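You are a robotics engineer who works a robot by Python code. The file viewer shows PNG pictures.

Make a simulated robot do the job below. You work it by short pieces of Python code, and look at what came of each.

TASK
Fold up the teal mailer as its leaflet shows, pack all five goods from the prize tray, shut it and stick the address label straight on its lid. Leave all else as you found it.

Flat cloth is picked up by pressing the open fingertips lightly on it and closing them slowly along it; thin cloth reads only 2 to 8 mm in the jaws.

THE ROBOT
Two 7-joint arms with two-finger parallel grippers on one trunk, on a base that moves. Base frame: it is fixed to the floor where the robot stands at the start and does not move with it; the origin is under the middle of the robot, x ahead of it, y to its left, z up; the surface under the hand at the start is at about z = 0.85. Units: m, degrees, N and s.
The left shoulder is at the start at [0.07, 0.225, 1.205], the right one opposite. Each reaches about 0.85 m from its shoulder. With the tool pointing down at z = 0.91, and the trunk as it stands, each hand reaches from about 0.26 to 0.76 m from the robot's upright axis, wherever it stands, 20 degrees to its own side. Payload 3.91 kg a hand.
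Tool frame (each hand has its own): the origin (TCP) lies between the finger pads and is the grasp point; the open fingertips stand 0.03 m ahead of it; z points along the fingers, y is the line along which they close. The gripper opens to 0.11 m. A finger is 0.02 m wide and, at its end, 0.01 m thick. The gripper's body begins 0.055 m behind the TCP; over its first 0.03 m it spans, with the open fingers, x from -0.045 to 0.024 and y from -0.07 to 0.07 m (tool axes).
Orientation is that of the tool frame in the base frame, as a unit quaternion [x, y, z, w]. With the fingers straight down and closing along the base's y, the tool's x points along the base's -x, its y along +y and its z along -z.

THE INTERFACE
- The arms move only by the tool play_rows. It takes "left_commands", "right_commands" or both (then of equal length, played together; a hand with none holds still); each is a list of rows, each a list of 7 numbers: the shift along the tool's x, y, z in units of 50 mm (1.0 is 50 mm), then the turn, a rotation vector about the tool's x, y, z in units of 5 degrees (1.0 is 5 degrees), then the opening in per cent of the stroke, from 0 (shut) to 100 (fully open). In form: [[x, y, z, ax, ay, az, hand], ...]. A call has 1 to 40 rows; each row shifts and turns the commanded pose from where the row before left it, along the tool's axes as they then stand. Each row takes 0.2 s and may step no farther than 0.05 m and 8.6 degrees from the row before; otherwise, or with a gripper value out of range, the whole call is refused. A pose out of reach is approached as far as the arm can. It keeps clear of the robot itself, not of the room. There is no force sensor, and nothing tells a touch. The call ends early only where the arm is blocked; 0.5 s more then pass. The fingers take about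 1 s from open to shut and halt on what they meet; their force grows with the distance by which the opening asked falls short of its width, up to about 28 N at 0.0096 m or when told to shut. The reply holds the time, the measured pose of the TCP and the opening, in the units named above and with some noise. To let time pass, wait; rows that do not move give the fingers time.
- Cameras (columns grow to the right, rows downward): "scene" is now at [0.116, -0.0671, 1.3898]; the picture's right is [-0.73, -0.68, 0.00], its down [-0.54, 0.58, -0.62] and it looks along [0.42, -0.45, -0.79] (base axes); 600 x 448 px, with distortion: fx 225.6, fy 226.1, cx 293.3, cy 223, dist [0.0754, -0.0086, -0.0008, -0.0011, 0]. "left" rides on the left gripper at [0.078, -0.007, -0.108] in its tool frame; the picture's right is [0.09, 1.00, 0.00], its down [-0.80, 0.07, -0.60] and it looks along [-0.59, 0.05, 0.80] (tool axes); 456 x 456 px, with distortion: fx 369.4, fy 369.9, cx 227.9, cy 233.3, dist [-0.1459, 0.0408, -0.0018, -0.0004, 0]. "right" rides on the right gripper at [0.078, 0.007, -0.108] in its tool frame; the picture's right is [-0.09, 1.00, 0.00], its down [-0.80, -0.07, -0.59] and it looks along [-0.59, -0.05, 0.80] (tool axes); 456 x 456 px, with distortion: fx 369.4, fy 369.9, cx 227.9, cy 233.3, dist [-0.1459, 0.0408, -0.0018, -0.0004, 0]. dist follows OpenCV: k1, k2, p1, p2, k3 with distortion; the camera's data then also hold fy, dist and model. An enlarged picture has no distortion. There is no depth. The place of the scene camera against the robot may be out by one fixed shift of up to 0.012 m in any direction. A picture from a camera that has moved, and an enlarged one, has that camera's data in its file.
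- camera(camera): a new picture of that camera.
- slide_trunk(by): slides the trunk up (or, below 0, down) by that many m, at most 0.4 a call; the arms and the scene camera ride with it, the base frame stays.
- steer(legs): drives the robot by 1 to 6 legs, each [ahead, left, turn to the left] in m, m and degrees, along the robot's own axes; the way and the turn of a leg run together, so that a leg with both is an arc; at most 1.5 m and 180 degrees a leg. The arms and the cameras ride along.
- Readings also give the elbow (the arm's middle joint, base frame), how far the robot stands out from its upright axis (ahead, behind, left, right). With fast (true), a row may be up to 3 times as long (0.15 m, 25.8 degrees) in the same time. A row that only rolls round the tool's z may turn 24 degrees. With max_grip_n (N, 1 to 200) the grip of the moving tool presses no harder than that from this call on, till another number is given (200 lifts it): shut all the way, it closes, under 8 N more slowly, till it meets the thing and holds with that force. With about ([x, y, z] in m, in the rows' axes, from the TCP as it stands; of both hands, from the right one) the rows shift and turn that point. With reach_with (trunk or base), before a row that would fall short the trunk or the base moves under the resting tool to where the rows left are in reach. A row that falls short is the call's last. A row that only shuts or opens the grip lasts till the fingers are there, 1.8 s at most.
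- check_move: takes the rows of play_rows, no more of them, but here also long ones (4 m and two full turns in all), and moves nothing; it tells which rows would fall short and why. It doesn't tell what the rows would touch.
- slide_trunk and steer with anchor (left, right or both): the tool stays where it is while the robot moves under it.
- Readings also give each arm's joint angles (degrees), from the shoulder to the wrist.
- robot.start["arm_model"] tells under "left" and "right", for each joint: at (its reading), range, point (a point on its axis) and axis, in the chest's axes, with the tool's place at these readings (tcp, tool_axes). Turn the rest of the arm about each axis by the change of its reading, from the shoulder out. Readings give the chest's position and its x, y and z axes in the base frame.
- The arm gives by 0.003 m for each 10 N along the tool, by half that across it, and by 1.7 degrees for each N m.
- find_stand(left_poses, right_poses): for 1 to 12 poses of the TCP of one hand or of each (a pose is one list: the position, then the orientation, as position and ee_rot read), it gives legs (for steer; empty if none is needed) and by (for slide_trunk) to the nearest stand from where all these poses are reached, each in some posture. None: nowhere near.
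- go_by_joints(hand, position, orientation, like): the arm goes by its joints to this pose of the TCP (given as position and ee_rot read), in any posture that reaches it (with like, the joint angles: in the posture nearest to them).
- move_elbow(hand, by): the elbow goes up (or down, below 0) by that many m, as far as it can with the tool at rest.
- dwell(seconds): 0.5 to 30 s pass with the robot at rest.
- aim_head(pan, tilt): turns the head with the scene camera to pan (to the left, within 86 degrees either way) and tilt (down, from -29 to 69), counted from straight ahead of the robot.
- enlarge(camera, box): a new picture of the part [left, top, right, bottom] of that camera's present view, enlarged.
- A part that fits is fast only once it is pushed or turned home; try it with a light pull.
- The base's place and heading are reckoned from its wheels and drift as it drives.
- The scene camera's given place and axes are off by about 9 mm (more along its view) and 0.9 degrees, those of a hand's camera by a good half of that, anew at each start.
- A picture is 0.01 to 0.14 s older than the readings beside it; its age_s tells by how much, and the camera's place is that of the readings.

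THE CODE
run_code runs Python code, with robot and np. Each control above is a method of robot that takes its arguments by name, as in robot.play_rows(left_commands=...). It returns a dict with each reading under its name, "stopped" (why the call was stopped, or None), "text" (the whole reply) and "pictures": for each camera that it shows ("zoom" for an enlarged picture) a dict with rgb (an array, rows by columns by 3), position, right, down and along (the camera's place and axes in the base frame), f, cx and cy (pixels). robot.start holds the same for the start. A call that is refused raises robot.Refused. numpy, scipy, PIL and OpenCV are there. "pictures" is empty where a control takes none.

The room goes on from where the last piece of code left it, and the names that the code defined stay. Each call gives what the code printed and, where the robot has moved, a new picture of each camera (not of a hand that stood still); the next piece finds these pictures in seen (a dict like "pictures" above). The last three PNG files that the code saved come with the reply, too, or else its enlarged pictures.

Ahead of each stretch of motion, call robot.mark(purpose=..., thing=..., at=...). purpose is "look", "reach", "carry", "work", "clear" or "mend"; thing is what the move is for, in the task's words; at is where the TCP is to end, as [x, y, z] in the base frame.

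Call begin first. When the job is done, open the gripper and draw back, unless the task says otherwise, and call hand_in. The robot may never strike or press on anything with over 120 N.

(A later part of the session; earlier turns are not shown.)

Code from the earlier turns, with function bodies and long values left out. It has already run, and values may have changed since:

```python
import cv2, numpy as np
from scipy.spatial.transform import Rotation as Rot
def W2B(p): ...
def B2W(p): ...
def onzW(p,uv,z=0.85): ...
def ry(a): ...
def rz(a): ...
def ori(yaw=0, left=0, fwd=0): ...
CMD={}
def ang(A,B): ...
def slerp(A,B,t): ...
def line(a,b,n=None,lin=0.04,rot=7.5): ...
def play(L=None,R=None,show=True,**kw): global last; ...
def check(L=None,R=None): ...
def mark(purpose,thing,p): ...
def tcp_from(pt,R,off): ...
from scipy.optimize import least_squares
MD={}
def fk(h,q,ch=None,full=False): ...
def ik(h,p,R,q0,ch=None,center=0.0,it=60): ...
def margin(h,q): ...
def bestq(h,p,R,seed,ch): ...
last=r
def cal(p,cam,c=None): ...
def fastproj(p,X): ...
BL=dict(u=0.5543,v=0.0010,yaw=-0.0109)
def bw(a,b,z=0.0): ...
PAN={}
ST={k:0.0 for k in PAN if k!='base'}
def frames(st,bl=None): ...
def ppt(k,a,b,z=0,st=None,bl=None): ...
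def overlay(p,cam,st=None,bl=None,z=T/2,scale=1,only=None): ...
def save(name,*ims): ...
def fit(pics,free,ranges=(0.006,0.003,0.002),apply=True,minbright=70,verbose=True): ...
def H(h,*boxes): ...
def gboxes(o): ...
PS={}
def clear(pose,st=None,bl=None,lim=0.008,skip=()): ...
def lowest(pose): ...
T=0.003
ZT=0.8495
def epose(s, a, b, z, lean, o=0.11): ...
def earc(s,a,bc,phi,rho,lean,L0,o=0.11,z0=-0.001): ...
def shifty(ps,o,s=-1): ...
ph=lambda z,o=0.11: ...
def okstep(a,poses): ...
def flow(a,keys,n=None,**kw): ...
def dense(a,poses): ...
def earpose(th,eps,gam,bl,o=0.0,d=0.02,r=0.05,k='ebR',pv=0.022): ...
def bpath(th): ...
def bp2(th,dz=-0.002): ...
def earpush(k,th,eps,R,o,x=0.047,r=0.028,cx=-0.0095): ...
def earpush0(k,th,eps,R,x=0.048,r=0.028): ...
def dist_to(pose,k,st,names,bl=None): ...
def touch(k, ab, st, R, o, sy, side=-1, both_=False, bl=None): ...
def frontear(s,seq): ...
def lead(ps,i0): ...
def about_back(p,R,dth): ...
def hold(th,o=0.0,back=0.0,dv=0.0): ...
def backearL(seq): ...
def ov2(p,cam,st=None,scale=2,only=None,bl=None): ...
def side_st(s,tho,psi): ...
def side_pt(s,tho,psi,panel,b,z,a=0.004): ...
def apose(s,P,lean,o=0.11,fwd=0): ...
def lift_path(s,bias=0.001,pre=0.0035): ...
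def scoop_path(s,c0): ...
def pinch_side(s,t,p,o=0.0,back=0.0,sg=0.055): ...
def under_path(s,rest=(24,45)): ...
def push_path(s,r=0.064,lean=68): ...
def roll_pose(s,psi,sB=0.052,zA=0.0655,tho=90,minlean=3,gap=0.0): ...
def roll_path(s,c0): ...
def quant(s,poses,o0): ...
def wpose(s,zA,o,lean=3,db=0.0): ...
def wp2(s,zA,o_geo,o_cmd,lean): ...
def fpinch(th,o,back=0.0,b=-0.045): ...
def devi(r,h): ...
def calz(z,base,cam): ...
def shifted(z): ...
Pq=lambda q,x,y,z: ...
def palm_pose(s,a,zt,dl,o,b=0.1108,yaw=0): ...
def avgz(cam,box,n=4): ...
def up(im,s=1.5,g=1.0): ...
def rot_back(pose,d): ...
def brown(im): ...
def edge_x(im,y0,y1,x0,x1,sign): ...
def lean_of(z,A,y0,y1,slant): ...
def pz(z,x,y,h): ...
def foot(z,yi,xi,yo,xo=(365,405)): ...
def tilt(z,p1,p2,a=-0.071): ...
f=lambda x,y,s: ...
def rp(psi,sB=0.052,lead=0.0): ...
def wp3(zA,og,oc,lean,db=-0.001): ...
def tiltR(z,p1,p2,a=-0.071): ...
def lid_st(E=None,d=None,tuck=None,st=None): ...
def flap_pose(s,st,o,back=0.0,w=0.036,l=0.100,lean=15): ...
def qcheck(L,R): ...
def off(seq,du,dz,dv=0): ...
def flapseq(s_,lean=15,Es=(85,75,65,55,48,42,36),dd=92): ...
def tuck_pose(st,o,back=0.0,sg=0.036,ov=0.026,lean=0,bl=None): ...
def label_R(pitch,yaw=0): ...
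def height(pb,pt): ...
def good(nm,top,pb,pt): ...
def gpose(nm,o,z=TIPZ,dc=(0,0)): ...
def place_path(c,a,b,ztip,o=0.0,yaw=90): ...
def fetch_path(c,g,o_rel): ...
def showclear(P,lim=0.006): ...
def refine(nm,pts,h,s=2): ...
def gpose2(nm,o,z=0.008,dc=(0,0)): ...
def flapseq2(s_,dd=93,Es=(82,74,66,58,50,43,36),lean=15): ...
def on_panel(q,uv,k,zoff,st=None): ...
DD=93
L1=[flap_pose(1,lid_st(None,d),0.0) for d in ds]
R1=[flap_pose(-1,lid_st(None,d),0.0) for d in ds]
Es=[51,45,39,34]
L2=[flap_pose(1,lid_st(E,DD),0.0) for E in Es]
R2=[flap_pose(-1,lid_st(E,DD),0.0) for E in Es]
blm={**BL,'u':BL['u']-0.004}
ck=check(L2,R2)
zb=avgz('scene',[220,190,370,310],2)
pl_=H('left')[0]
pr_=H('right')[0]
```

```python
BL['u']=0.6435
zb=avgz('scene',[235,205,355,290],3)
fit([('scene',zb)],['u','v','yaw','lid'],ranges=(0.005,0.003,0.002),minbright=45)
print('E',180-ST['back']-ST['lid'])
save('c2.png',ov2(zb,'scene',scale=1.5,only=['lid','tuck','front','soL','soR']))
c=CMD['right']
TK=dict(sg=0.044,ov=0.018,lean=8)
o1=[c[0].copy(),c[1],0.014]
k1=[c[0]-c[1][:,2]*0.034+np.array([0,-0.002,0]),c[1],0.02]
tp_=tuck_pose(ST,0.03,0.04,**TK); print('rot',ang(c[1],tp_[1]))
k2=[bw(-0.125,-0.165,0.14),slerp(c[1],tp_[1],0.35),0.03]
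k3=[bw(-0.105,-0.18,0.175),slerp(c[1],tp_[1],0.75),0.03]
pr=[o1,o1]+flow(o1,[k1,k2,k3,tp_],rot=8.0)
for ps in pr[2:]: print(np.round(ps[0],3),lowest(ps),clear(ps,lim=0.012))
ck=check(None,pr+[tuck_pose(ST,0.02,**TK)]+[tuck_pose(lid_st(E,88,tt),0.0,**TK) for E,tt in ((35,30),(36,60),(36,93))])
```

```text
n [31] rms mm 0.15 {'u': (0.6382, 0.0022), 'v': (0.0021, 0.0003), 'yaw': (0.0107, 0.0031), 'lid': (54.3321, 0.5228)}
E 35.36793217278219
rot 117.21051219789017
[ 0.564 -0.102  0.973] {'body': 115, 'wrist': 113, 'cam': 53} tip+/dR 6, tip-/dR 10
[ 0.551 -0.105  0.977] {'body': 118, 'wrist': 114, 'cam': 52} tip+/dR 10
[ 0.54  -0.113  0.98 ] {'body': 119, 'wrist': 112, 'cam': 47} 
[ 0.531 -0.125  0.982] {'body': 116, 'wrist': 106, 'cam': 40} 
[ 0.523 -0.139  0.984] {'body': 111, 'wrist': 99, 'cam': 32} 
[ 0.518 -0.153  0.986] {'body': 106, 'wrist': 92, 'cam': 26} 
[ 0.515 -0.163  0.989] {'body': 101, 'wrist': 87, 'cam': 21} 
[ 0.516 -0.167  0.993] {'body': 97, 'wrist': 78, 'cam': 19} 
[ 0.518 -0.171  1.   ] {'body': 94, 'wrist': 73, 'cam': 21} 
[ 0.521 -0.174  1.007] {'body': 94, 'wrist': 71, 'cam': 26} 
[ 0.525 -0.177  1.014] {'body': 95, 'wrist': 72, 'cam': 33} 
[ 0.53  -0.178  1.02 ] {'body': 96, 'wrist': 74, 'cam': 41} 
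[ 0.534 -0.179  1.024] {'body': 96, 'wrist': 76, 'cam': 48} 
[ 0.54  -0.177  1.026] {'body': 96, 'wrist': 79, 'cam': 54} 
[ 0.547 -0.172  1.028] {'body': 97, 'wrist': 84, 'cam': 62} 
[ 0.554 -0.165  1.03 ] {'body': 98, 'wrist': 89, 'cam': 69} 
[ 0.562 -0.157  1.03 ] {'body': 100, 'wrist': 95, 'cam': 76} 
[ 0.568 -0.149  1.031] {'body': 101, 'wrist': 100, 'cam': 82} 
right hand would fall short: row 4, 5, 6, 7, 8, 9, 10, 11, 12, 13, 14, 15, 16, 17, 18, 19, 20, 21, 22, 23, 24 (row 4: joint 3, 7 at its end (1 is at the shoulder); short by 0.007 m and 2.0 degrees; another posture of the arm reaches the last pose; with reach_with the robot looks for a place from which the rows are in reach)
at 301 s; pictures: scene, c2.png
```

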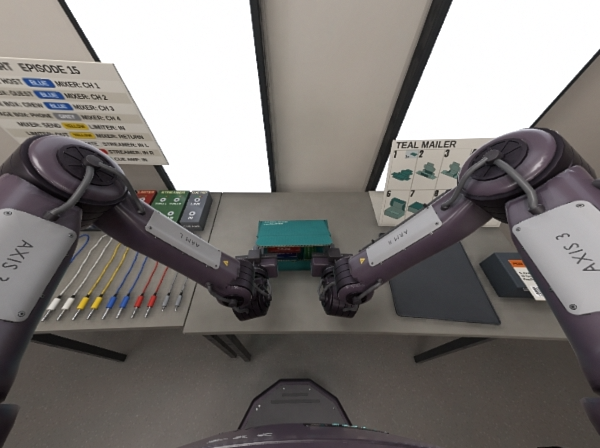

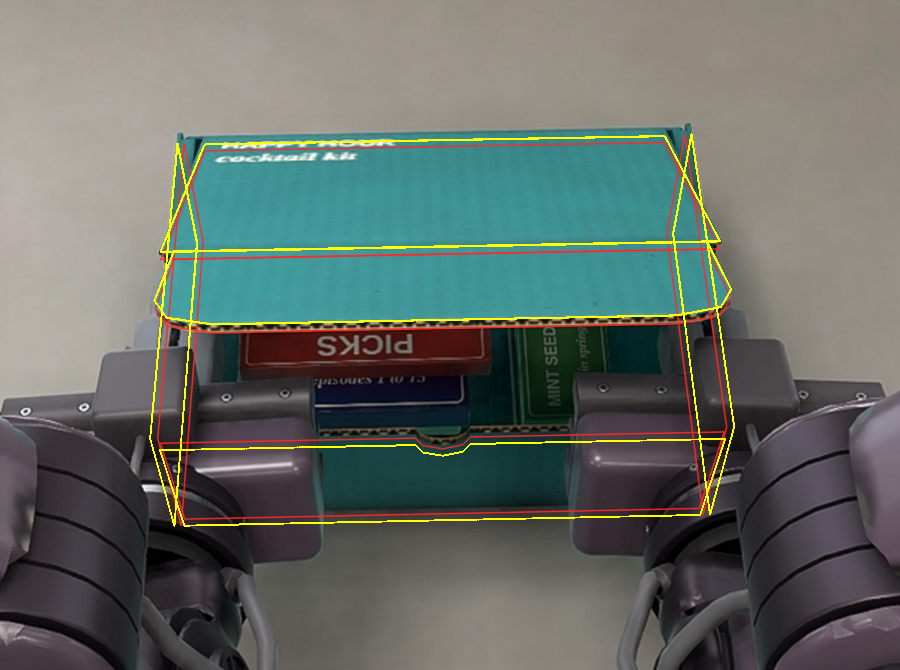

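```python
q=cal(zb,'scene'); print('front bottom',onzW(q,f(440,511,1.5),ZT+0.0008),'back top',onzW(q,f(440,130,1.5),ZT+0.080))
BL.update(u=0.6440,v=0.002,yaw=0.0107); ST.update(lid_st(34.3))
print('tuck edge model px',(fastproj(q,W2B(np.array([ppt('tuck',0.3657,0.03,0)])))[0]+0.5)*1.5-0.5)
tp_=tuck_pose(ST,0.03,0.04,**TK)
q0=np.array(last['right_joint angles'],float); print(q0)
def follow(h,P,q,ch=None,verbose=False):
    ch=B2W(last['chest position']) if ch is None else ch; ms=[]
    for p in P:
        q,e,a=ik(h,np.array(p[0]),p[1],q,ch,center=0.15,it=30); m=margin(h,q) if e<0.002 and a<1 else -e*1000-a; ms.append(m)
        if verbose: print(np.round(q),round(m))
    return np.round(ms).astype(int),q
def rpath(yaw1,pit1,f2,z2,back=0.036):
    o1=[c[0].copy(),c[1],0.026]
    R1_=rz(yaw1)@ry(pit1)@c[1]; tip=c[0]+c[1][:,2]*(0.03-back)
    k1=[tcp_from(tip,R1_,[0,0,0.03]),R1_,0.03]
    k2=[bw(-0.115,-0.165,z2),slerp(R1_,tp_[1],f2),0.03]
    return [o1,o1]+flow(o1,[k1,k2,tp_],rot=8.0)
tail=[tuck_pose(ST,0.02,**TK)]+[tuck_pose(lid_st(E,88,tt),0.0,**TK) for E,tt in ((35,30),(36,60),(36,93))]
for yaw1,pit1,f2,z2 in ((10,0,0.45,0.16),(18,0,0.45,0.16),(18,4,0.45,0.17),(25,5,0.45,0.175)):
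    P=rpath(yaw1,pit1,f2,z2); print(yaw1,pit1,follow('right',P,q0)[0],qcheck(None,P+tail)[:110])
```

```text
front bottom [[0.5677 0.0021 0.8503]] back top [[0.7176 0.0003 0.9295]]
tuck edge model px [[354.7624 321.8707]]
[  91.2   10.7 -148.1  105.8  -20.6  -83.4  170. ]
10 0 [  -3   -3  -13  -24  -36  -50  -65  -81  -97 -112 -125 -136 -147 -160 -172 -185 -198 -209 -220 -230] right hand would fall short: row 3, 4, 5, 6, 7, 8, 9, 10, 11, 12, 13, 14, 15, 16, 17, 18, 19, 20, 21, 22, 23, 
18 0 [  -3   -3  -14  -26  -40  -54  -67  -84 -102 -120 -133 -143 -154 -166 -179 -192 -204 -216 -227 -236] right hand would fall short: row 3, 4, 5, 6, 7, 8, 9, 10, 11, 12, 13, 14, 15, 16, 17, 18, 19, 20, 21, 22, 23, 
18 4 [  -3   -3  -13  -24  -37  -50  -64  -80  -97 -115 -132 -141 -152 -164 -176 -189 -201 -213 -223 -233] right hand would fall short: row 3, 4, 5, 6, 7, 8, 9, 10, 11, 12, 13, 14, 15, 16, 17, 18, 19, 20, 21, 22, 23, 
25 5 [  -3   -3  -13  -24  -37  -50  -62  -75  -90 -107 -124 -139 -149 -159 -170 -182 -194 -206 -217 -227 -236] right hand would fall short: row 3, 4, 5, 6, 7, 8, 9, 10, 11, 12, 13, 14, 15, 16, 17, 18, 19, 20, 21, 22, 23,
at 301 s; pictures: scene
```

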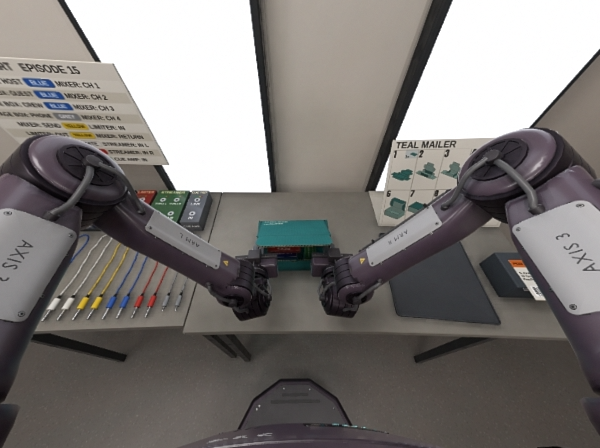

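```python
CHn=B2W(last['chest position'])
qT,m=bestq('right',tp_[0],tp_[1],np.array([54,41,-87,64,-5,77,1.]),CHn); print(np.round(qT),m)
rollz=lambda R,d: R@Rot.from_euler('z',d,degrees=True).as_matrix()
print('roll sign test',[np.round(ik('right',c[0],rollz(c[1],d),q0,CHn,it=30)[0][6]) for d in (-8,8)])
for t in np.linspace(0,1,9):
    p,R=fk('right',q0+(qT-q0)*t,CHn); print(round(t,2),np.round(p-bw(0,0,0),3),'z',np.round(R[:,2],2),'x',np.round(R[:,0],2))
```

```text
[ 53.  48. -85.  67. -18.  79. -16.] 35.93276450539503
roll sign test [np.float64(168.0), np.float64(170.0)]
0.0 [-0.058 -0.103  0.119] z [ 0.95 -0.01 -0.32] x [-0.32  0.05 -0.95]
0.12 [-0.063 -0.078  0.064] z [ 0.8   0.03 -0.6 ] x [-0.58 -0.19 -0.79]
0.25 [-0.073 -0.05   0.028] z [ 0.59  0.16 -0.79] x [-0.68 -0.42 -0.6 ]
0.38 [-0.082 -0.024  0.015] z [ 0.37  0.35 -0.86] x [-0.59 -0.63 -0.51]
0.5 [-0.086 -0.009  0.023] z [ 0.18  0.56 -0.81] x [-0.37 -0.73 -0.58]
0.62 [-0.083 -0.01   0.048] z [ 0.04  0.75 -0.66] x [-0.08 -0.66 -0.75]
0.75 [-0.076 -0.034  0.087] z [-0.05  0.9  -0.44] x [ 0.23 -0.42 -0.88]
0.88 [-0.07  -0.082  0.131] z [-0.09  0.98 -0.18] x [ 0.55 -0.1  -0.83]
1.0 [-0.072 -0.151  0.178] z [-0.13  0.99  0.08] x [ 0.82  0.15 -0.56]
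at 301 s; pictures: none, as the robot has not moved
```

```python
from scipy.optimize import minimize
from scipy.interpolate import CubicSpline
def cloud(st,bl=None,extra=()):
    F=frames(st,bl); X=[PS[k]@F[k][0].T+F[k][1] for k in PAN]; X=np.vstack(X+list(extra))
    key=np.round(X/0.008).astype(int); _,i=np.unique(key,axis=0,return_index=True); return X[i]
def hand_cloud(pose):
    p,R,o=pose; g=np.array(np.meshgrid(*[np.linspace(-1,1,5)]*3)).reshape(3,-1).T
    return np.vstack([(g*hs)@(R@Rb).T+p+R@c_ for Rb,c_,hs in gboxes(o).values()])
def dists(p,R,o,X):
    Y=(X-p)@R; out=[];zs=[]
    for n,(Rb,c_,hs) in gboxes(o).items():
        q=np.abs((Y-c_)@Rb)-hs; out.append((np.linalg.norm(np.maximum(q,0),axis=1)+np.minimum(q.max(1),0)).min())
        Rw=R@Rb; zs.append((p+R@c_)[2]-np.abs(Rw[2])@hs-ZT)
    return np.array(out),np.array(zs)
def plan(h,qa,qb,X,o=0.03,nv=2,lim=0.018,init=None,N=22,ch=None,maxfev=900,zlim=0.03):
    ch=B2W(last['chest position']) if ch is None else ch; m=MD[h]; ts=np.linspace(0,1,N); tk=np.linspace(0,1,nv+2)
    d0=dists(*fk(h,qa,ch),o,X)[0]; d1=dists(*fk(h,qb,ch),o,X)[0]
    def path(x): return CubicSpline(tk,np.vstack([qa,x.reshape(nv,7),qb]),bc_type='natural')
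    def res(x):
        Q=path(x)(ts); PP=[fk(h,q,ch) for q in Q]; out=[]
        for i in range(1,N):
            out+=list((PP[i][0]-PP[i-1][0])/0.03)+list(Rot.from_matrix(PP[i][1]@PP[i-1][1].T).as_rotvec()/0.2)+list((Q[i]-Q[i-1])/25)
            if i<N-1:
                d,z=dists(*PP[i],o,X); L_=np.minimum(lim,np.minimum(d0+0.06*ts[i],d1+0.06*(1-ts[i])))
                out+=list(np.maximum(L_-d,0)/0.002)+list(np.maximum(zlim-z,0)/0.004)
                mg=np.minimum(Q[i]-m['rng'][:,0],m['rng'][:,1]-Q[i]); out+=list(np.maximum(min(10,60*ts[i])-mg,0)/2)
        return np.array(out)
    x0=np.array([qa+(qb-qa)*t for t in tk[1:-1]]).ravel() if init is None else np.array(init,float).ravel()
    s=least_squares(res,x0,diff_step=None,x_scale=20,max_nfev=25); return path(s.x),s.cost
import time; t0=time.time()
Xc=cloud(ST,extra=[hand_cloud([CMD['left'][0],CMD['left'][1],0.003])]); print(len(Xc))
qv1,_,_=ik('right',bw(-0.11,-0.17,0.15),ori(10,left=-5,fwd=-55),np.array([84,36,-108,110,-49,-56,152.]),CHn,center=0.2)
qv2,_,_=ik('right',bw(-0.09,-0.18,0.18),ori(60,left=-45,fwd=-20),np.array([70,50,-100,90,-30,20,80.]),CHn,center=0.2)
print(np.round(qv1),np.round(qv2))
sp,cost=plan('right',q0,qT,Xc,init=[qv1,qv2]); print(cost,time.time()-t0)
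for t in np.linspace(0,1,15):
    q=sp(t); p,R=fk('right',q,CHn); d,z=dists(p,R,0.03,Xc); print(round(t,2),np.round(q),np.round(p-bw(0,0,0),3),'d %.3f z %.3f'%(d.min(),z.min()),np.round(R[:,2],2))
```

```text
3462
[ 34.  63. -85. 126.  29. -53.  53.] [ 58.  71. -78. 107. -37.  16.  55.]
19.10088952640322 35.66127419471741
0.0 [  91.   11. -148.  106.  -21.  -83.  170.] [-0.058 -0.103  0.119] d 0.011 z 0.046 [ 0.95 -0.01 -0.32]
0.07 [  77.   24. -134.  114.  -10.  -80.  140.] [-0.152 -0.072  0.075] d 0.036 z 0.049 [ 0.8   0.01 -0.61]
0.14 [  64.   37. -121.  122.   -0.  -75.  111.] [-0.198 -0.059  0.08 ] d 0.043 z 0.051 [ 0.67  0.08 -0.74]
0.21 [  53.   48. -109.  128.    7.  -69.   86.] [-0.203 -0.072  0.102] d 0.059 z 0.072 [ 0.62  0.14 -0.77]
0.29 [ 44.  58. -99. 131.  11. -61.  66.] [-0.187 -0.098  0.125] d 0.081 z 0.095 [ 0.65  0.2  -0.73]
0.36 [ 40.  65. -91. 132.  10. -51.  54.] [-0.162 -0.118  0.146] d 0.069 z 0.114 [ 0.69  0.27 -0.67]
0.43 [ 40.  69. -85. 129.   4. -37.  48.] [-0.136 -0.126  0.158] d 0.044 z 0.127 [ 0.69  0.39 -0.61]
0.5 [ 42.  71. -82. 124.  -4. -21.  47.] [-0.116 -0.13   0.161] d 0.030 z 0.130 [ 0.62  0.53 -0.58]
0.57 [ 46.  71. -81. 117. -13.  -4.  47.] [-0.103 -0.135  0.16 ] d 0.026 z 0.131 [ 0.49  0.66 -0.57]
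0.64 [ 50.  69. -80. 109. -21.  12.  46.] [-0.095 -0.142  0.162] d 0.024 z 0.129 [ 0.34  0.77 -0.54]
0.71 [ 53.  66. -81. 101. -25.  28.  40.] [-0.089 -0.147  0.168] d 0.021 z 0.121 [ 0.2   0.86 -0.47]
0.79 [ 54.  62. -81.  93. -26.  42.  30.] [-0.081 -0.148  0.175] d 0.018 z 0.107 [ 0.1   0.93 -0.35]
0.86 [ 54.  58. -83.  84. -25.  55.  17.] [-0.075 -0.148  0.18 ] d 0.019 z 0.091 [ 0.02  0.98 -0.21]
0.93 [ 54.  53. -84.  75. -22.  67.   1.] [-0.071 -0.149  0.181] d 0.021 z 0.080 [-0.05  1.   -0.06]
1.0 [ 53.  48. -85.  67. -18.  79. -16.] [-0.072 -0.151  0.178] d 0.026 z 0.081 [-0.13  0.99  0.08]
at 301 s; pictures: none, as the robot has not moved
```

```python
c=CMD['right']
for back,ro,pit in ((0.05,0,0),(0.05,-10,0),(0.05,10,0),(0.055,-10,5),(0.055,-18,5)):
    R_=ry(pit)@rollz(c[1],ro); tip=c[0]+c[1][:,2]*(0.03-back); k1=[tcp_from(tip,R_,[0,0,0.03]),R_,0.03]
    P=line([c[0],c[1],0.03],k1,n=4); ms,q1=follow('right',P,q0)
    print(back,ro,pit,ms,np.round(q1),qcheck(None,P)[:60],'|',clear(k1,lim=0.012))
```

```text
0.05 0 0 [0 0 0 1] [  91.   14. -146.  114.  -20.  -90.  167.] every row is in reach | 
0.05 -10 0 [0 0 1 1] [  91.   14. -146.  114.  -20.  -90.  157.] every row is in reach | 
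0.05 10 0 [0 0 0 0] [  90.   15. -146.  114.  -15.  -90.  171.] every row is in reach | 
0.055 -10 5 [0 1 1 1] [  92.   19. -146.  117.   -6.  -85.  141.] every row is in reach | 
0.055 -18 5 [0 1 1 2] [  92.   19. -145.  117.  -12.  -85.  138.] every row is in reach |
at 301 s; pictures: scene
```

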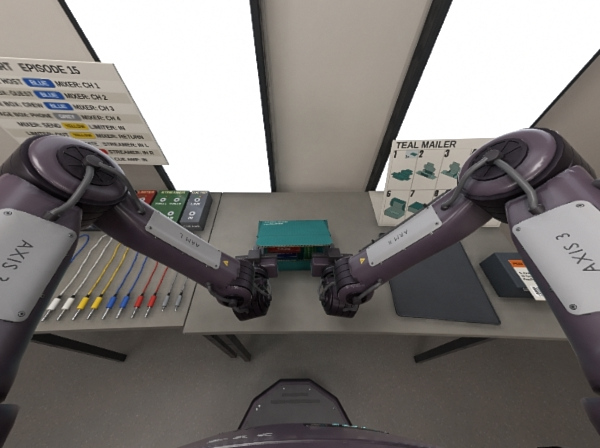

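```python
def plan(h,qa,qb,X,o=0.03,nv=2,lim=0.018,init=None,N=20,ch=None,zlim=0.03,wp=0.012,nfev=18):
    ch=B2W(last['chest position']) if ch is None else ch; m=MD[h]; ts=np.linspace(0,1,N); tk=np.linspace(0,1,nv+2)
    d0=dists(*fk(h,qa,ch),o,X)[0]; d1=dists(*fk(h,qb,ch),o,X)[0]
    def path(x): return CubicSpline(tk,np.vstack([qa,x.reshape(nv,7),qb]),bc_type='natural')
    def res(x):
        Q=path(x)(ts); PP=[fk(h,q,ch) for q in Q]; out=[]
        for i in range(1,N):
            out+=list((PP[i][0]-PP[i-1][0])/wp)+list(Rot.from_matrix(PP[i][1]@PP[i-1][1].T).as_rotvec()/0.15)+list((Q[i]-Q[i-1])/25)
            if i<N-1:
                d,z=dists(*PP[i],o,X); L_=np.minimum(lim,np.minimum(d0+0.06*ts[i],d1+0.06*(1-ts[i])))
                out+=list(np.maximum(L_-d,0)/0.002)+list(np.maximum(zlim-z,0)/0.004)
                mg=np.minimum(Q[i]-m['rng'][:,0],m['rng'][:,1]-Q[i]); out+=list(np.maximum(min(14,70*ts[i])-mg,0)/2)
        return np.array(out)
    x0=np.array([qa+(qb-qa)*t for t in tk[1:-1]]).ravel() if init is None else np.array(init,float).ravel()
    s=least_squares(res,x0,x_scale=20,max_nfev=nfev); return path(s.x),s.cost
def rows_from(h,sp,o,pa,pb,ch=None,rot=7.5,lin=0.04):
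    ch=B2W(last['chest position']) if ch is None else ch
    ts=np.linspace(0,1,200); PP=[fk(h,sp(t),ch) for t in ts]
    ea=pa[0]-PP[0][0]; eb=pb[0]-PP[-1][0]; ra=Rot.from_matrix(pa[1]@PP[0][1].T).as_rotvec(); rb=Rot.from_matrix(pb[1]@PP[-1][1].T).as_rotvec()
    PP=[[p+ea*(1-t)+eb*t,Rot.from_rotvec(ra*(1-t)+rb*t).as_matrix()@R,o] for (p,R),t in zip(PP,ts)]
    d=np.r_[0,np.cumsum([max(np.linalg.norm(PP[i+1][0]-PP[i][0])/lin,ang(PP[i][1],PP[i+1][1])/rot) for i in range(199)])]
    n=int(np.ceil(d[-1])); return [PP[int(np.argmin(np.abs(d-x)))] for x in np.linspace(0,d[-1],n+1)[1:]]
sp,cost=plan('right',q1,qT,Xc,init=[sp(0.36),sp(0.68)]); print(cost)
o1=[c[0].copy(),c[1],0.024]
pr=[o1,o1]+line(o1,k1,n=3)+rows_from('right',sp,0.03,k1,tp_)
for p in pr[2:]:
    d,z=dists(p[0],p[1],0.03,Xc); print(np.round(p[0]-bw(0,0,0),3),'d %.3f z %.3f'%(d.min(),z.min()),np.round(p[1][:,2],2))
print(follow('right',pr,q0)[0]); ck=check(None,pr+tail)
```

```text
12.19125911322873
[-0.071 -0.103  0.121] d 0.014 z 0.055 [ 0.94 -0.   -0.35]
[-0.088 -0.103  0.128] d 0.016 z 0.065 [ 0.92 -0.   -0.38]
[-0.105 -0.103  0.135] d 0.029 z 0.076 [ 0.91 -0.   -0.41]
[-0.106 -0.107  0.134] d 0.026 z 0.090 [ 0.87 -0.01 -0.49]
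[-0.105 -0.111  0.136] d 0.027 z 0.103 [ 0.82  0.01 -0.57]
[-0.102 -0.115  0.142] d 0.026 z 0.107 [ 0.78  0.05 -0.63]
[-0.098 -0.12   0.149] d 0.026 z 0.113 [ 0.73  0.11 -0.67]
[-0.094 -0.125  0.155] d 0.027 z 0.119 [ 0.69  0.2  -0.7 ]
[-0.091 -0.129  0.16 ] d 0.025 z 0.124 [ 0.65  0.28 -0.7 ]
[-0.089 -0.131  0.163] d 0.022 z 0.127 [ 0.61  0.38 -0.69]
[-0.087 -0.134  0.165] d 0.019 z 0.131 [ 0.57  0.48 -0.66]
[-0.086 -0.136  0.168] d 0.018 z 0.133 [ 0.54  0.56 -0.63]
[-0.085 -0.139  0.169] d 0.018 z 0.136 [ 0.49  0.64 -0.58]
[-0.085 -0.142  0.171] d 0.018 z 0.138 [ 0.45  0.72 -0.53]
[-0.084 -0.145  0.172] d 0.018 z 0.130 [ 0.39  0.78 -0.48]
[-0.084 -0.148  0.172] d 0.019 z 0.122 [ 0.33  0.84 -0.43]
[-0.083 -0.15   0.172] d 0.019 z 0.115 [ 0.27  0.89 -0.38]
[-0.082 -0.151  0.171] d 0.019 z 0.108 [ 0.2   0.93 -0.32]
[-0.08  -0.152  0.171] d 0.019 z 0.101 [ 0.12  0.96 -0.26]
[-0.078 -0.152  0.171] d 0.020 z 0.094 [ 0.05  0.98 -0.19]
[-0.076 -0.151  0.172] d 0.021 z 0.089 [-0.01  0.99 -0.11]
[-0.074 -0.151  0.175] d 0.022 z 0.084 [-0.08  1.   -0.02]
[-0.072 -0.151  0.178] d 0.026 z 0.081 [-0.13  0.99  0.08]
[-3 -3  0  1  2  6 12 22 21 20 21 22 24 26 28 31 35 39 44 49 54 50 48 45 36]
every row is in reach
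at 301 s; pictures: scene
```

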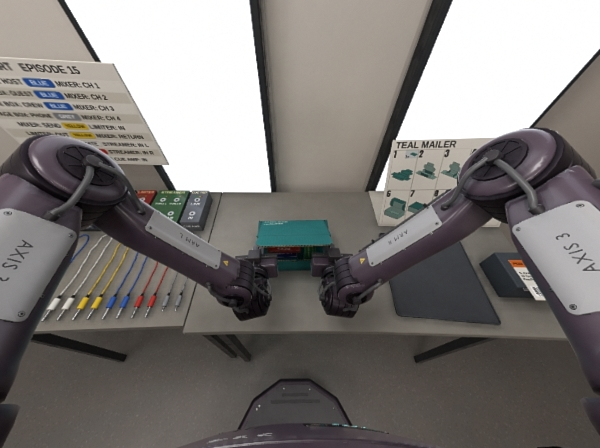

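```python
mark('reach','tuck flap of the mailer lid',tuck_pose(ST,0.02,**TK)[0])
r=play(R=pr)
zb=avgz('scene',[235,205,355,290],3); pr_=H('right')[0]
fit([('scene',zb),pr_]+H('right',[100,0,400,300]),['u','v','yaw','lid','tuck'],ranges=(0.005,0.003,0.002),minbright=45)
print('E',180-ST['back']-ST['lid'])
save('c2.png',ov2(zb,'scene',scale=1.5,only=['lid','tuck','front','soR'])); save('c3.png',ov2(pr_[1],'right',scale=2,only=['lid','tuck','dR','soR','back']))
```

```text
left p [0.5845 0.1024 0.9646] d_mm [-3.7 -0.3  0.7] drot [ 0.1 -0.2  0.4] open 0.0020 q [90.3, 11.6, -146.7, 105.7, -23.3, -84.0, 171.3]
right p [ 0.5718 -0.148   1.0269] d_mm [-0.5  1.4 -1. ] drot [-0.  -0.   0.1] open 0.0302 q [56.1, 47.4, -101.1, 66.7, 29.3, 78.0, 19.9]
t 308.1 stopped None chest [ 0.0808 -0.0039  1.3491]
n [36, 11, 5] rms mm 0.58 {'u': (0.6408, 0.0004), 'v': (-0.0004, 0.0003), 'yaw': (0.0124, 0.0032), 'lid': (54.6932, 0.2645), 'tuck': (1.422, 0.805)}
E 35.00681863260367
at 308 s; pictures: scene, right, c2.png, c3.png
```

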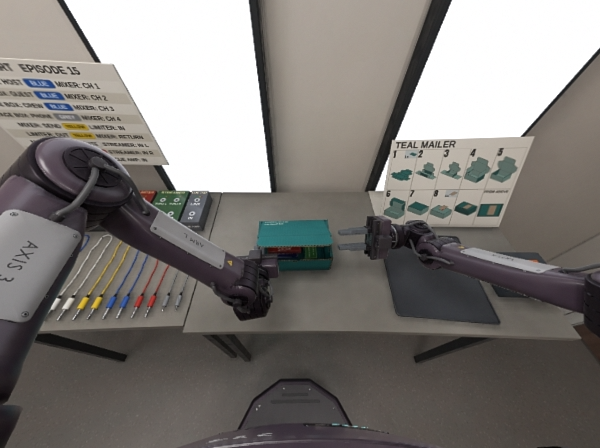

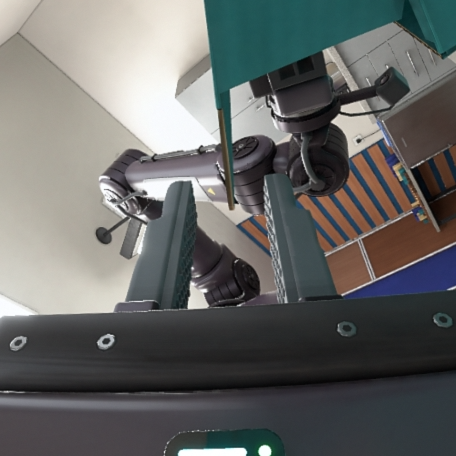

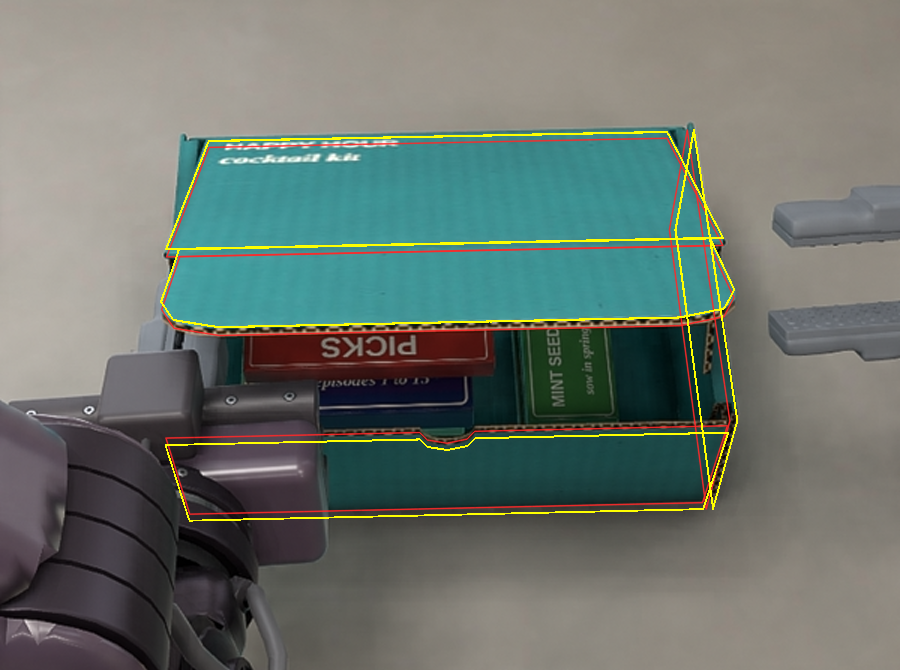

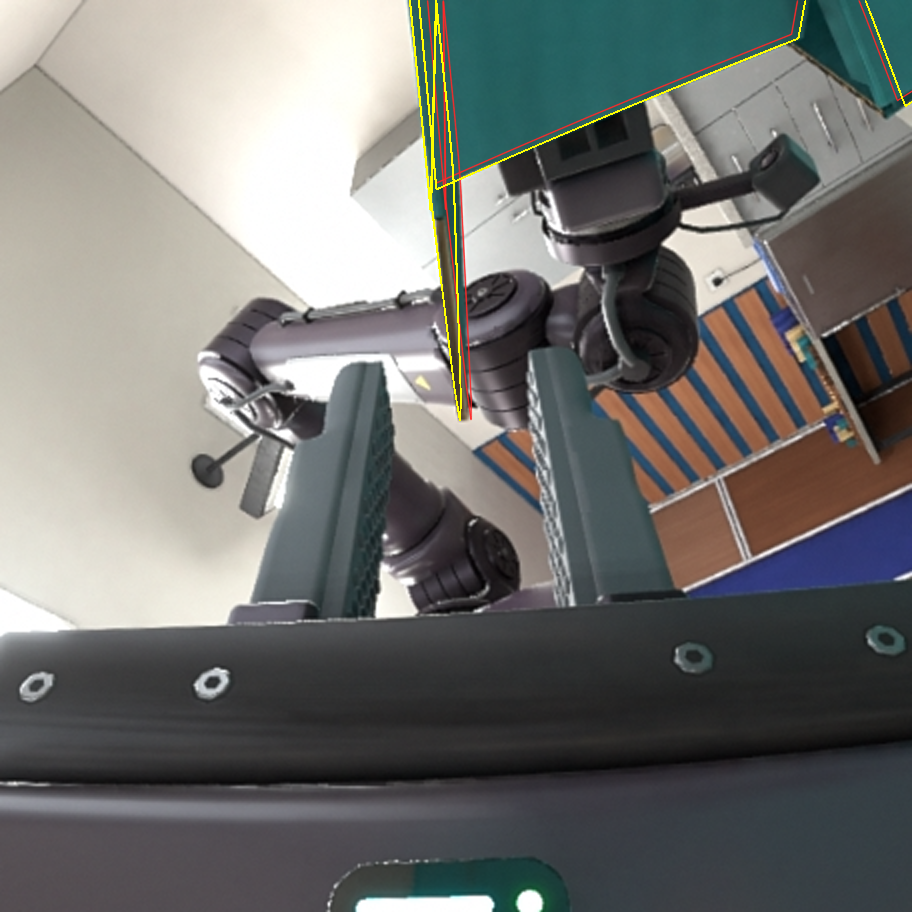

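```python
BL.update(u=0.642,v=0.0,yaw=0.011); ST.update(lid_st(34.7,88,1.0))
g=tuck_pose(ST,0.018,**TK)
mark('reach','tuck flap of the mailer lid',g[0])
r=play(R=line(CMD['right'],g,n=2)+[[g[0],g[1],0.0]])
def corner_pose(st,b=0.015,sA=0.036,sB=0.036,back=0.0,extra=0.0):
    A=ppt('tuck',0.2935+sA,b,-T/2,st=st); B=ppt('lid',0.2935-sB,b,-T/2,st=st)
    y=(B-A)/np.linalg.norm(B-A); x=rz(np.degrees(BL['yaw']))@np.array([0,1.,0]); z=np.cross(x,y)
    R=np.array([x,y,z]).T; return [(A+B)/2-z*(0.03+back),R,np.linalg.norm(B-A)+extra]
stB=lid_st(35,88,93)
cp=corner_pose(stB); print(cp, ang(cp[1],ori(-90)))
hv=corner_pose(stB,back=0.04,extra=0.015)
CHn=B2W(last['chest position'])
cL=CMD['left']; q0L=np.array(last['left_joint angles'],float)
R_=ry(5)@rollz(cL[1],18); tip=cL[0]+cL[1][:,2]*(0.03-0.055); k1=[tcp_from(tip,R_,[0,0,0.03]),R_,0.03]
o1=[cL[0].copy(),cL[1],0.024]; Pw=line(o1,k1,n=3)
ms,q1=follow('left',Pw,q0L); print(ms,np.round(q1))
via=[bw(-0.165,0.105,0.185),ori(-35,left=3,fwd=-45),0.045]
via2=[bw(-0.135,0.06,0.215),ori(-72,left=1,fwd=-28),0.06]
pl=[o1,o1]+flow(o1,[k1,via],rot=7.5); pl2=flow(via,[via2,hv],rot=6,ease=0.6)
Xs=cloud(ST); Xsw=np.vstack([cloud(lid_st(35,88,t)) for t in (1,20,40,60,80,93)]); XB=cloud(stB)
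for p in pl[2:]: print(np.round(p[0]-bw(0,0,0),3),'d %.3f'%dists(*p,Xs)[0].min(),'sweep %.3f'%dists(*p,Xsw)[0].min(),'z %.3f'%dists(*p,Xs)[1].min())
for p in pl2: print(np.round(p[0]-bw(0,0,0),3),'d %.3f'%dists(*p,XB)[0].min(),'sweep %.3f'%dists(*p,Xsw)[0].min())
fut=[corner_pose(lid_st(E,88,t)) for E,t in ((35,93),(33,104),(22,103))]
print(follow('left',pl+pl2+fut,q0L)[0]); ck=check(pl+pl2+fut,None)
```

```text
left p [0.5845 0.1024 0.9644] d_mm [-3.7 -0.3  0.5] drot [ 0.1 -0.3  0.4] open 0.0020 q [90.2, 11.5, -146.8, 105.6, -23.3, -84.1, 171.3]
right p [ 0.5663 -0.1098  1.0319] d_mm [0.7 2.1 0.4] drot [-0.   0.2  0.1] open 0.0020 q [58.7, 46.0, -104.8, 71.2, 28.8, 72.0, 17.8]
t 309.3 stopped None chest [ 0.0809 -0.0037  1.3491]
[array([0.5968, 0.0145, 1.0148]), array([[-0.011 ,  0.9799,  0.1994],
       [ 0.9999,  0.0108,  0.0022],
       [ 0.    ,  0.1994, -0.9799]]), np.float64(0.05173765256298719)] 11.517199535851196
[0 1 3] [  91.   20. -144.  117.  -14.  -86.  139.]
[-0.067  0.102  0.119] d 0.010 sweep -0.006 z 0.051
[-0.083  0.102  0.125] d 0.010 sweep -0.006 z 0.060
[-0.1    0.101  0.132] d 0.021 sweep -0.006 z 0.072
[-0.117  0.102  0.142] d 0.038 sweep -0.001 z 0.093
[-0.133  0.102  0.153] d 0.041 sweep 0.002 z 0.119
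[-0.146  0.102  0.164] d 0.040 sweep 0.011 z 0.129
[-0.158  0.103  0.175] d 0.041 sweep 0.022 z 0.138
[-0.166  0.103  0.185] d 0.042 sweep 0.032 z 0.146
[-0.166  0.101  0.189] d 0.083 sweep 0.031
[-0.165  0.098  0.194] d 0.084 sweep 0.028
[-0.163  0.094  0.199] d 0.083 sweep 0.026
[-0.16   0.089  0.205] d 0.080 sweep 0.020
[-0.155  0.082  0.209] d 0.078 sweep 0.012
[-0.149  0.074  0.213] d 0.075 sweep 0.005
[-0.142  0.065  0.215] d 0.070 sweep 0.001
[-0.134  0.057  0.215] d 0.063 sweep 0.004
[-0.119  0.047  0.214] d 0.053 sweep 0.010
[-0.101  0.037  0.212] d 0.042 sweep 0.007
[-0.081  0.028  0.209] d 0.033 sweep -0.003
[-0.065  0.02   0.207] d 0.031 sweep -0.006
[-0.053  0.014  0.205] d 0.035 sweep -0.006
[ 0  0  0  1  2  5 10 14 11  9  8  8  9  9 11 12 15 13 10  8  7  6  5 11 18 29]
every row is in reach
at 309 s; pictures: scene, right
```

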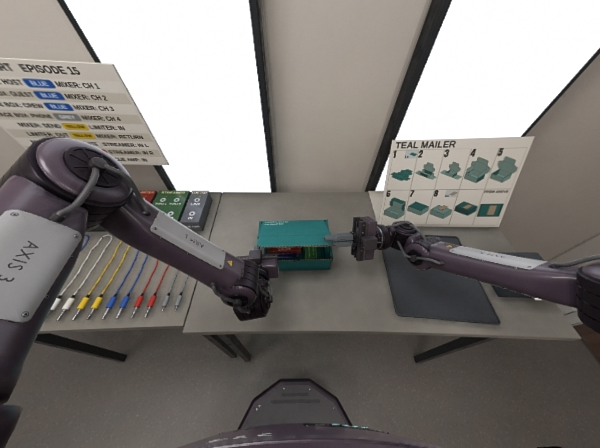

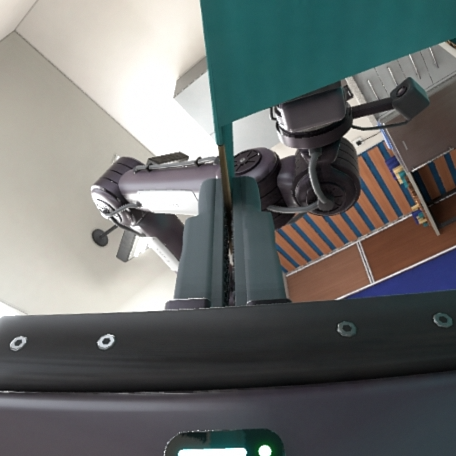

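```python
tts=np.linspace(1,93,14)[1:]
Rb=[tuck_pose(lid_st(34.7+0.5*t/93,88,t),0.0,**TK) for t in tts]
for i,(p,t) in enumerate(zip(pl2,[1]+list(tts))):
    d=dists(*p,cloud(lid_st(35,88,t)))[0].min()
    if d<0.025: print('left row',i,round(d,3))
print(clear([Rb[-1][0],Rb[-1][1],0.003],lid_st(35.2,88,93),skip=[('tip','tuck'),('fin','tuck')],lim=0.012))
ck=check(pl+pl2,[CMD['right']]*len(pl)+Rb)
if 'short' not in ck['text']:
    mark('clear','left dust flap of the mailer lid',via[0]); r=play(L=pl,show=False)
    mark('work','tuck flap of the mailer lid',Rb[-1][0]); r=play(L=pl2,R=Rb)
    ST.update(lid_st(35.2,88,93))
    zb=avgz('scene',[235,205,355,290],3); pl_=H('left')[0]; pr_=H('right')[0]
    save('c2.png',ov2(zb,'scene',scale=1.5,only=['lid','tuck','front','soR'])); save('c3.png',ov2(pl_[1],'left',scale=1.6,only=['lid','tuck','front','soL']),ov2(pr_[1],'right',scale=1.6,only=['lid','tuck','dR','soR','front']))
```

```text
left row 2 0.025
left row 3 0.025
tip+/dR 1, fin+/dR -2
every row is in reach
left p [0.5875 0.0132 1.0554] d_mm [-1.3 -1.2  1.4] drot [-0.1  0.4 -0.2] open 0.0664 q [21.8, -6.0, -28.8, 98.6, -0.4, -110.5, -59.9]
right p [ 0.5786 -0.1099  0.9749] d_mm [ 0.4  1.8 -1.8] drot [0.2 0.5 0. ] open 0.0020 q [66.9, 33.8, -134.4, 56.4, 62.5, 58.4, -49.4]
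t 318.7 stopped None chest [ 0.0816 -0.0036  1.3475]
at 319 s; pictures: scene, right, left, c2.png, c3.png
```

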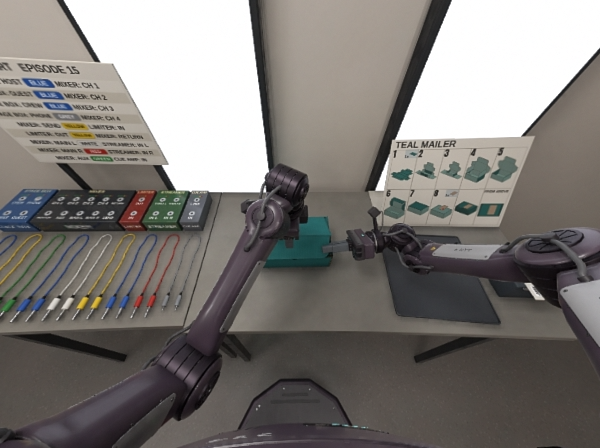

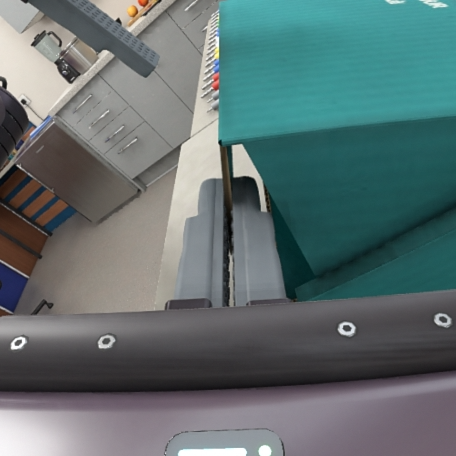

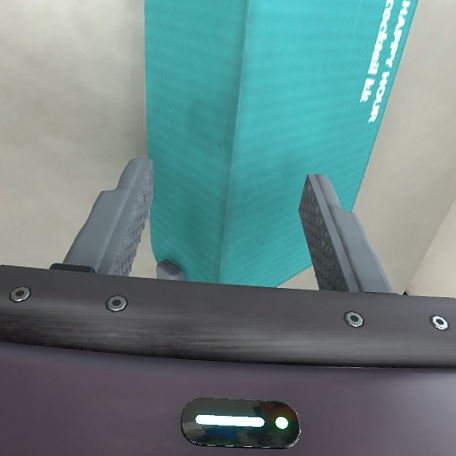

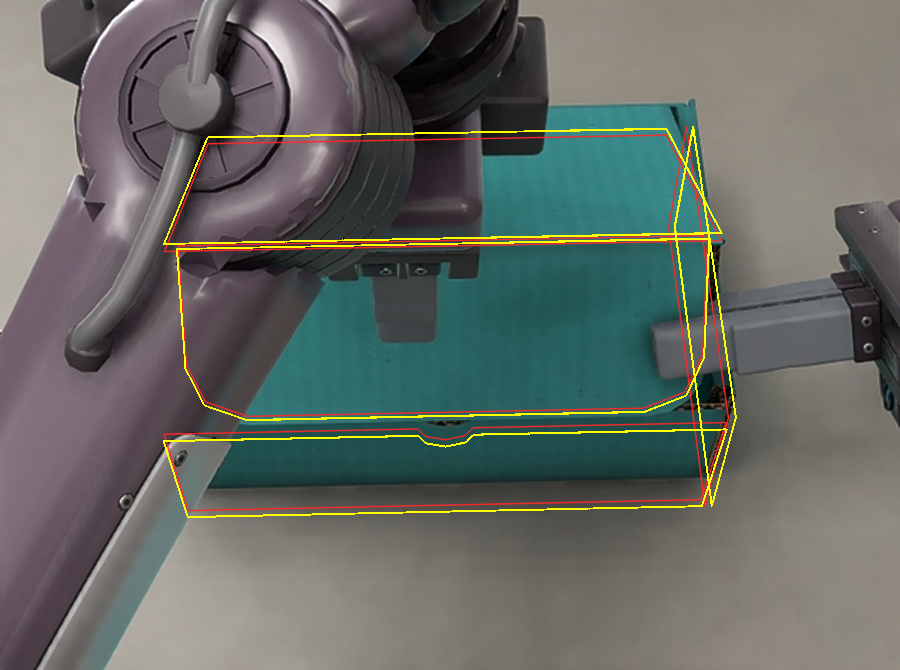

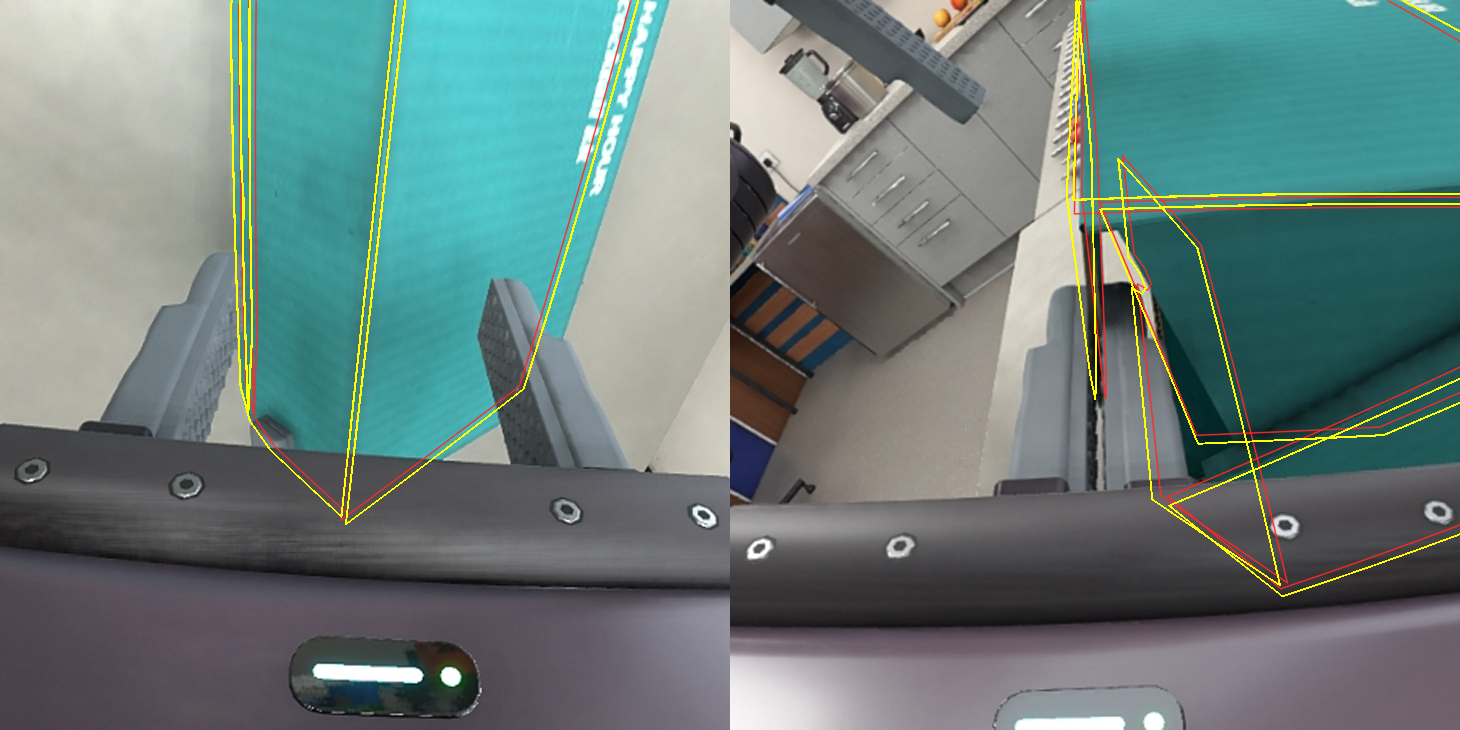

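```python
q=cal(zb,'scene'); print('front bottom',onzW(q,f(440,484,1.5),ZT+0.0008),onzW(q,f(650,480,1.5),ZT+0.0008))
zs2=avgz('scene',[300,205,350,275],4); zr1=avgz('right',[215,100,456,320],2)
BL.update(u=0.655,pitch=-5.0,dz=0.0064); ST.update(lid=180-90.3-5-29,tuck=87)
pics=[('scene',zb),('scene',zs2),pl_,pr_,('right',zr1)]
fit(pics,['u','v','yaw','pitch','dz','lid','tuck'],ranges=(0.006,0.003,0.002),minbright=45)
save('c2.png',ov2(zs2,'scene',scale=1.6,only=['lid','tuck','front','soR']),ov2(zr1,'right',scale=1.6,only=['lid','tuck','dR','soR','front'])); save('c3.png',up(zs2['rgb'],1.6,1.4),up(zr1['rgb'],1.6,1.6))
```

```text
front bottom [[0.5804 0.0011 0.8503]] [[ 0.5812 -0.0917  0.8503]]
n [9, 8, 16, 1, 2] rms mm 0.54 {'u': (0.654, 0.0005), 'v': (0.0001, 0.0003), 'yaw': (0.0083, 0.003), 'pitch': (-3.7782, 0.52), 'dz': (0.0092, 0.0006), 'lid': (58.2976, 0.6172), 'tuck': (88.2579, 0.5432)}
at 319 s; pictures: c2.png, c3.png
```

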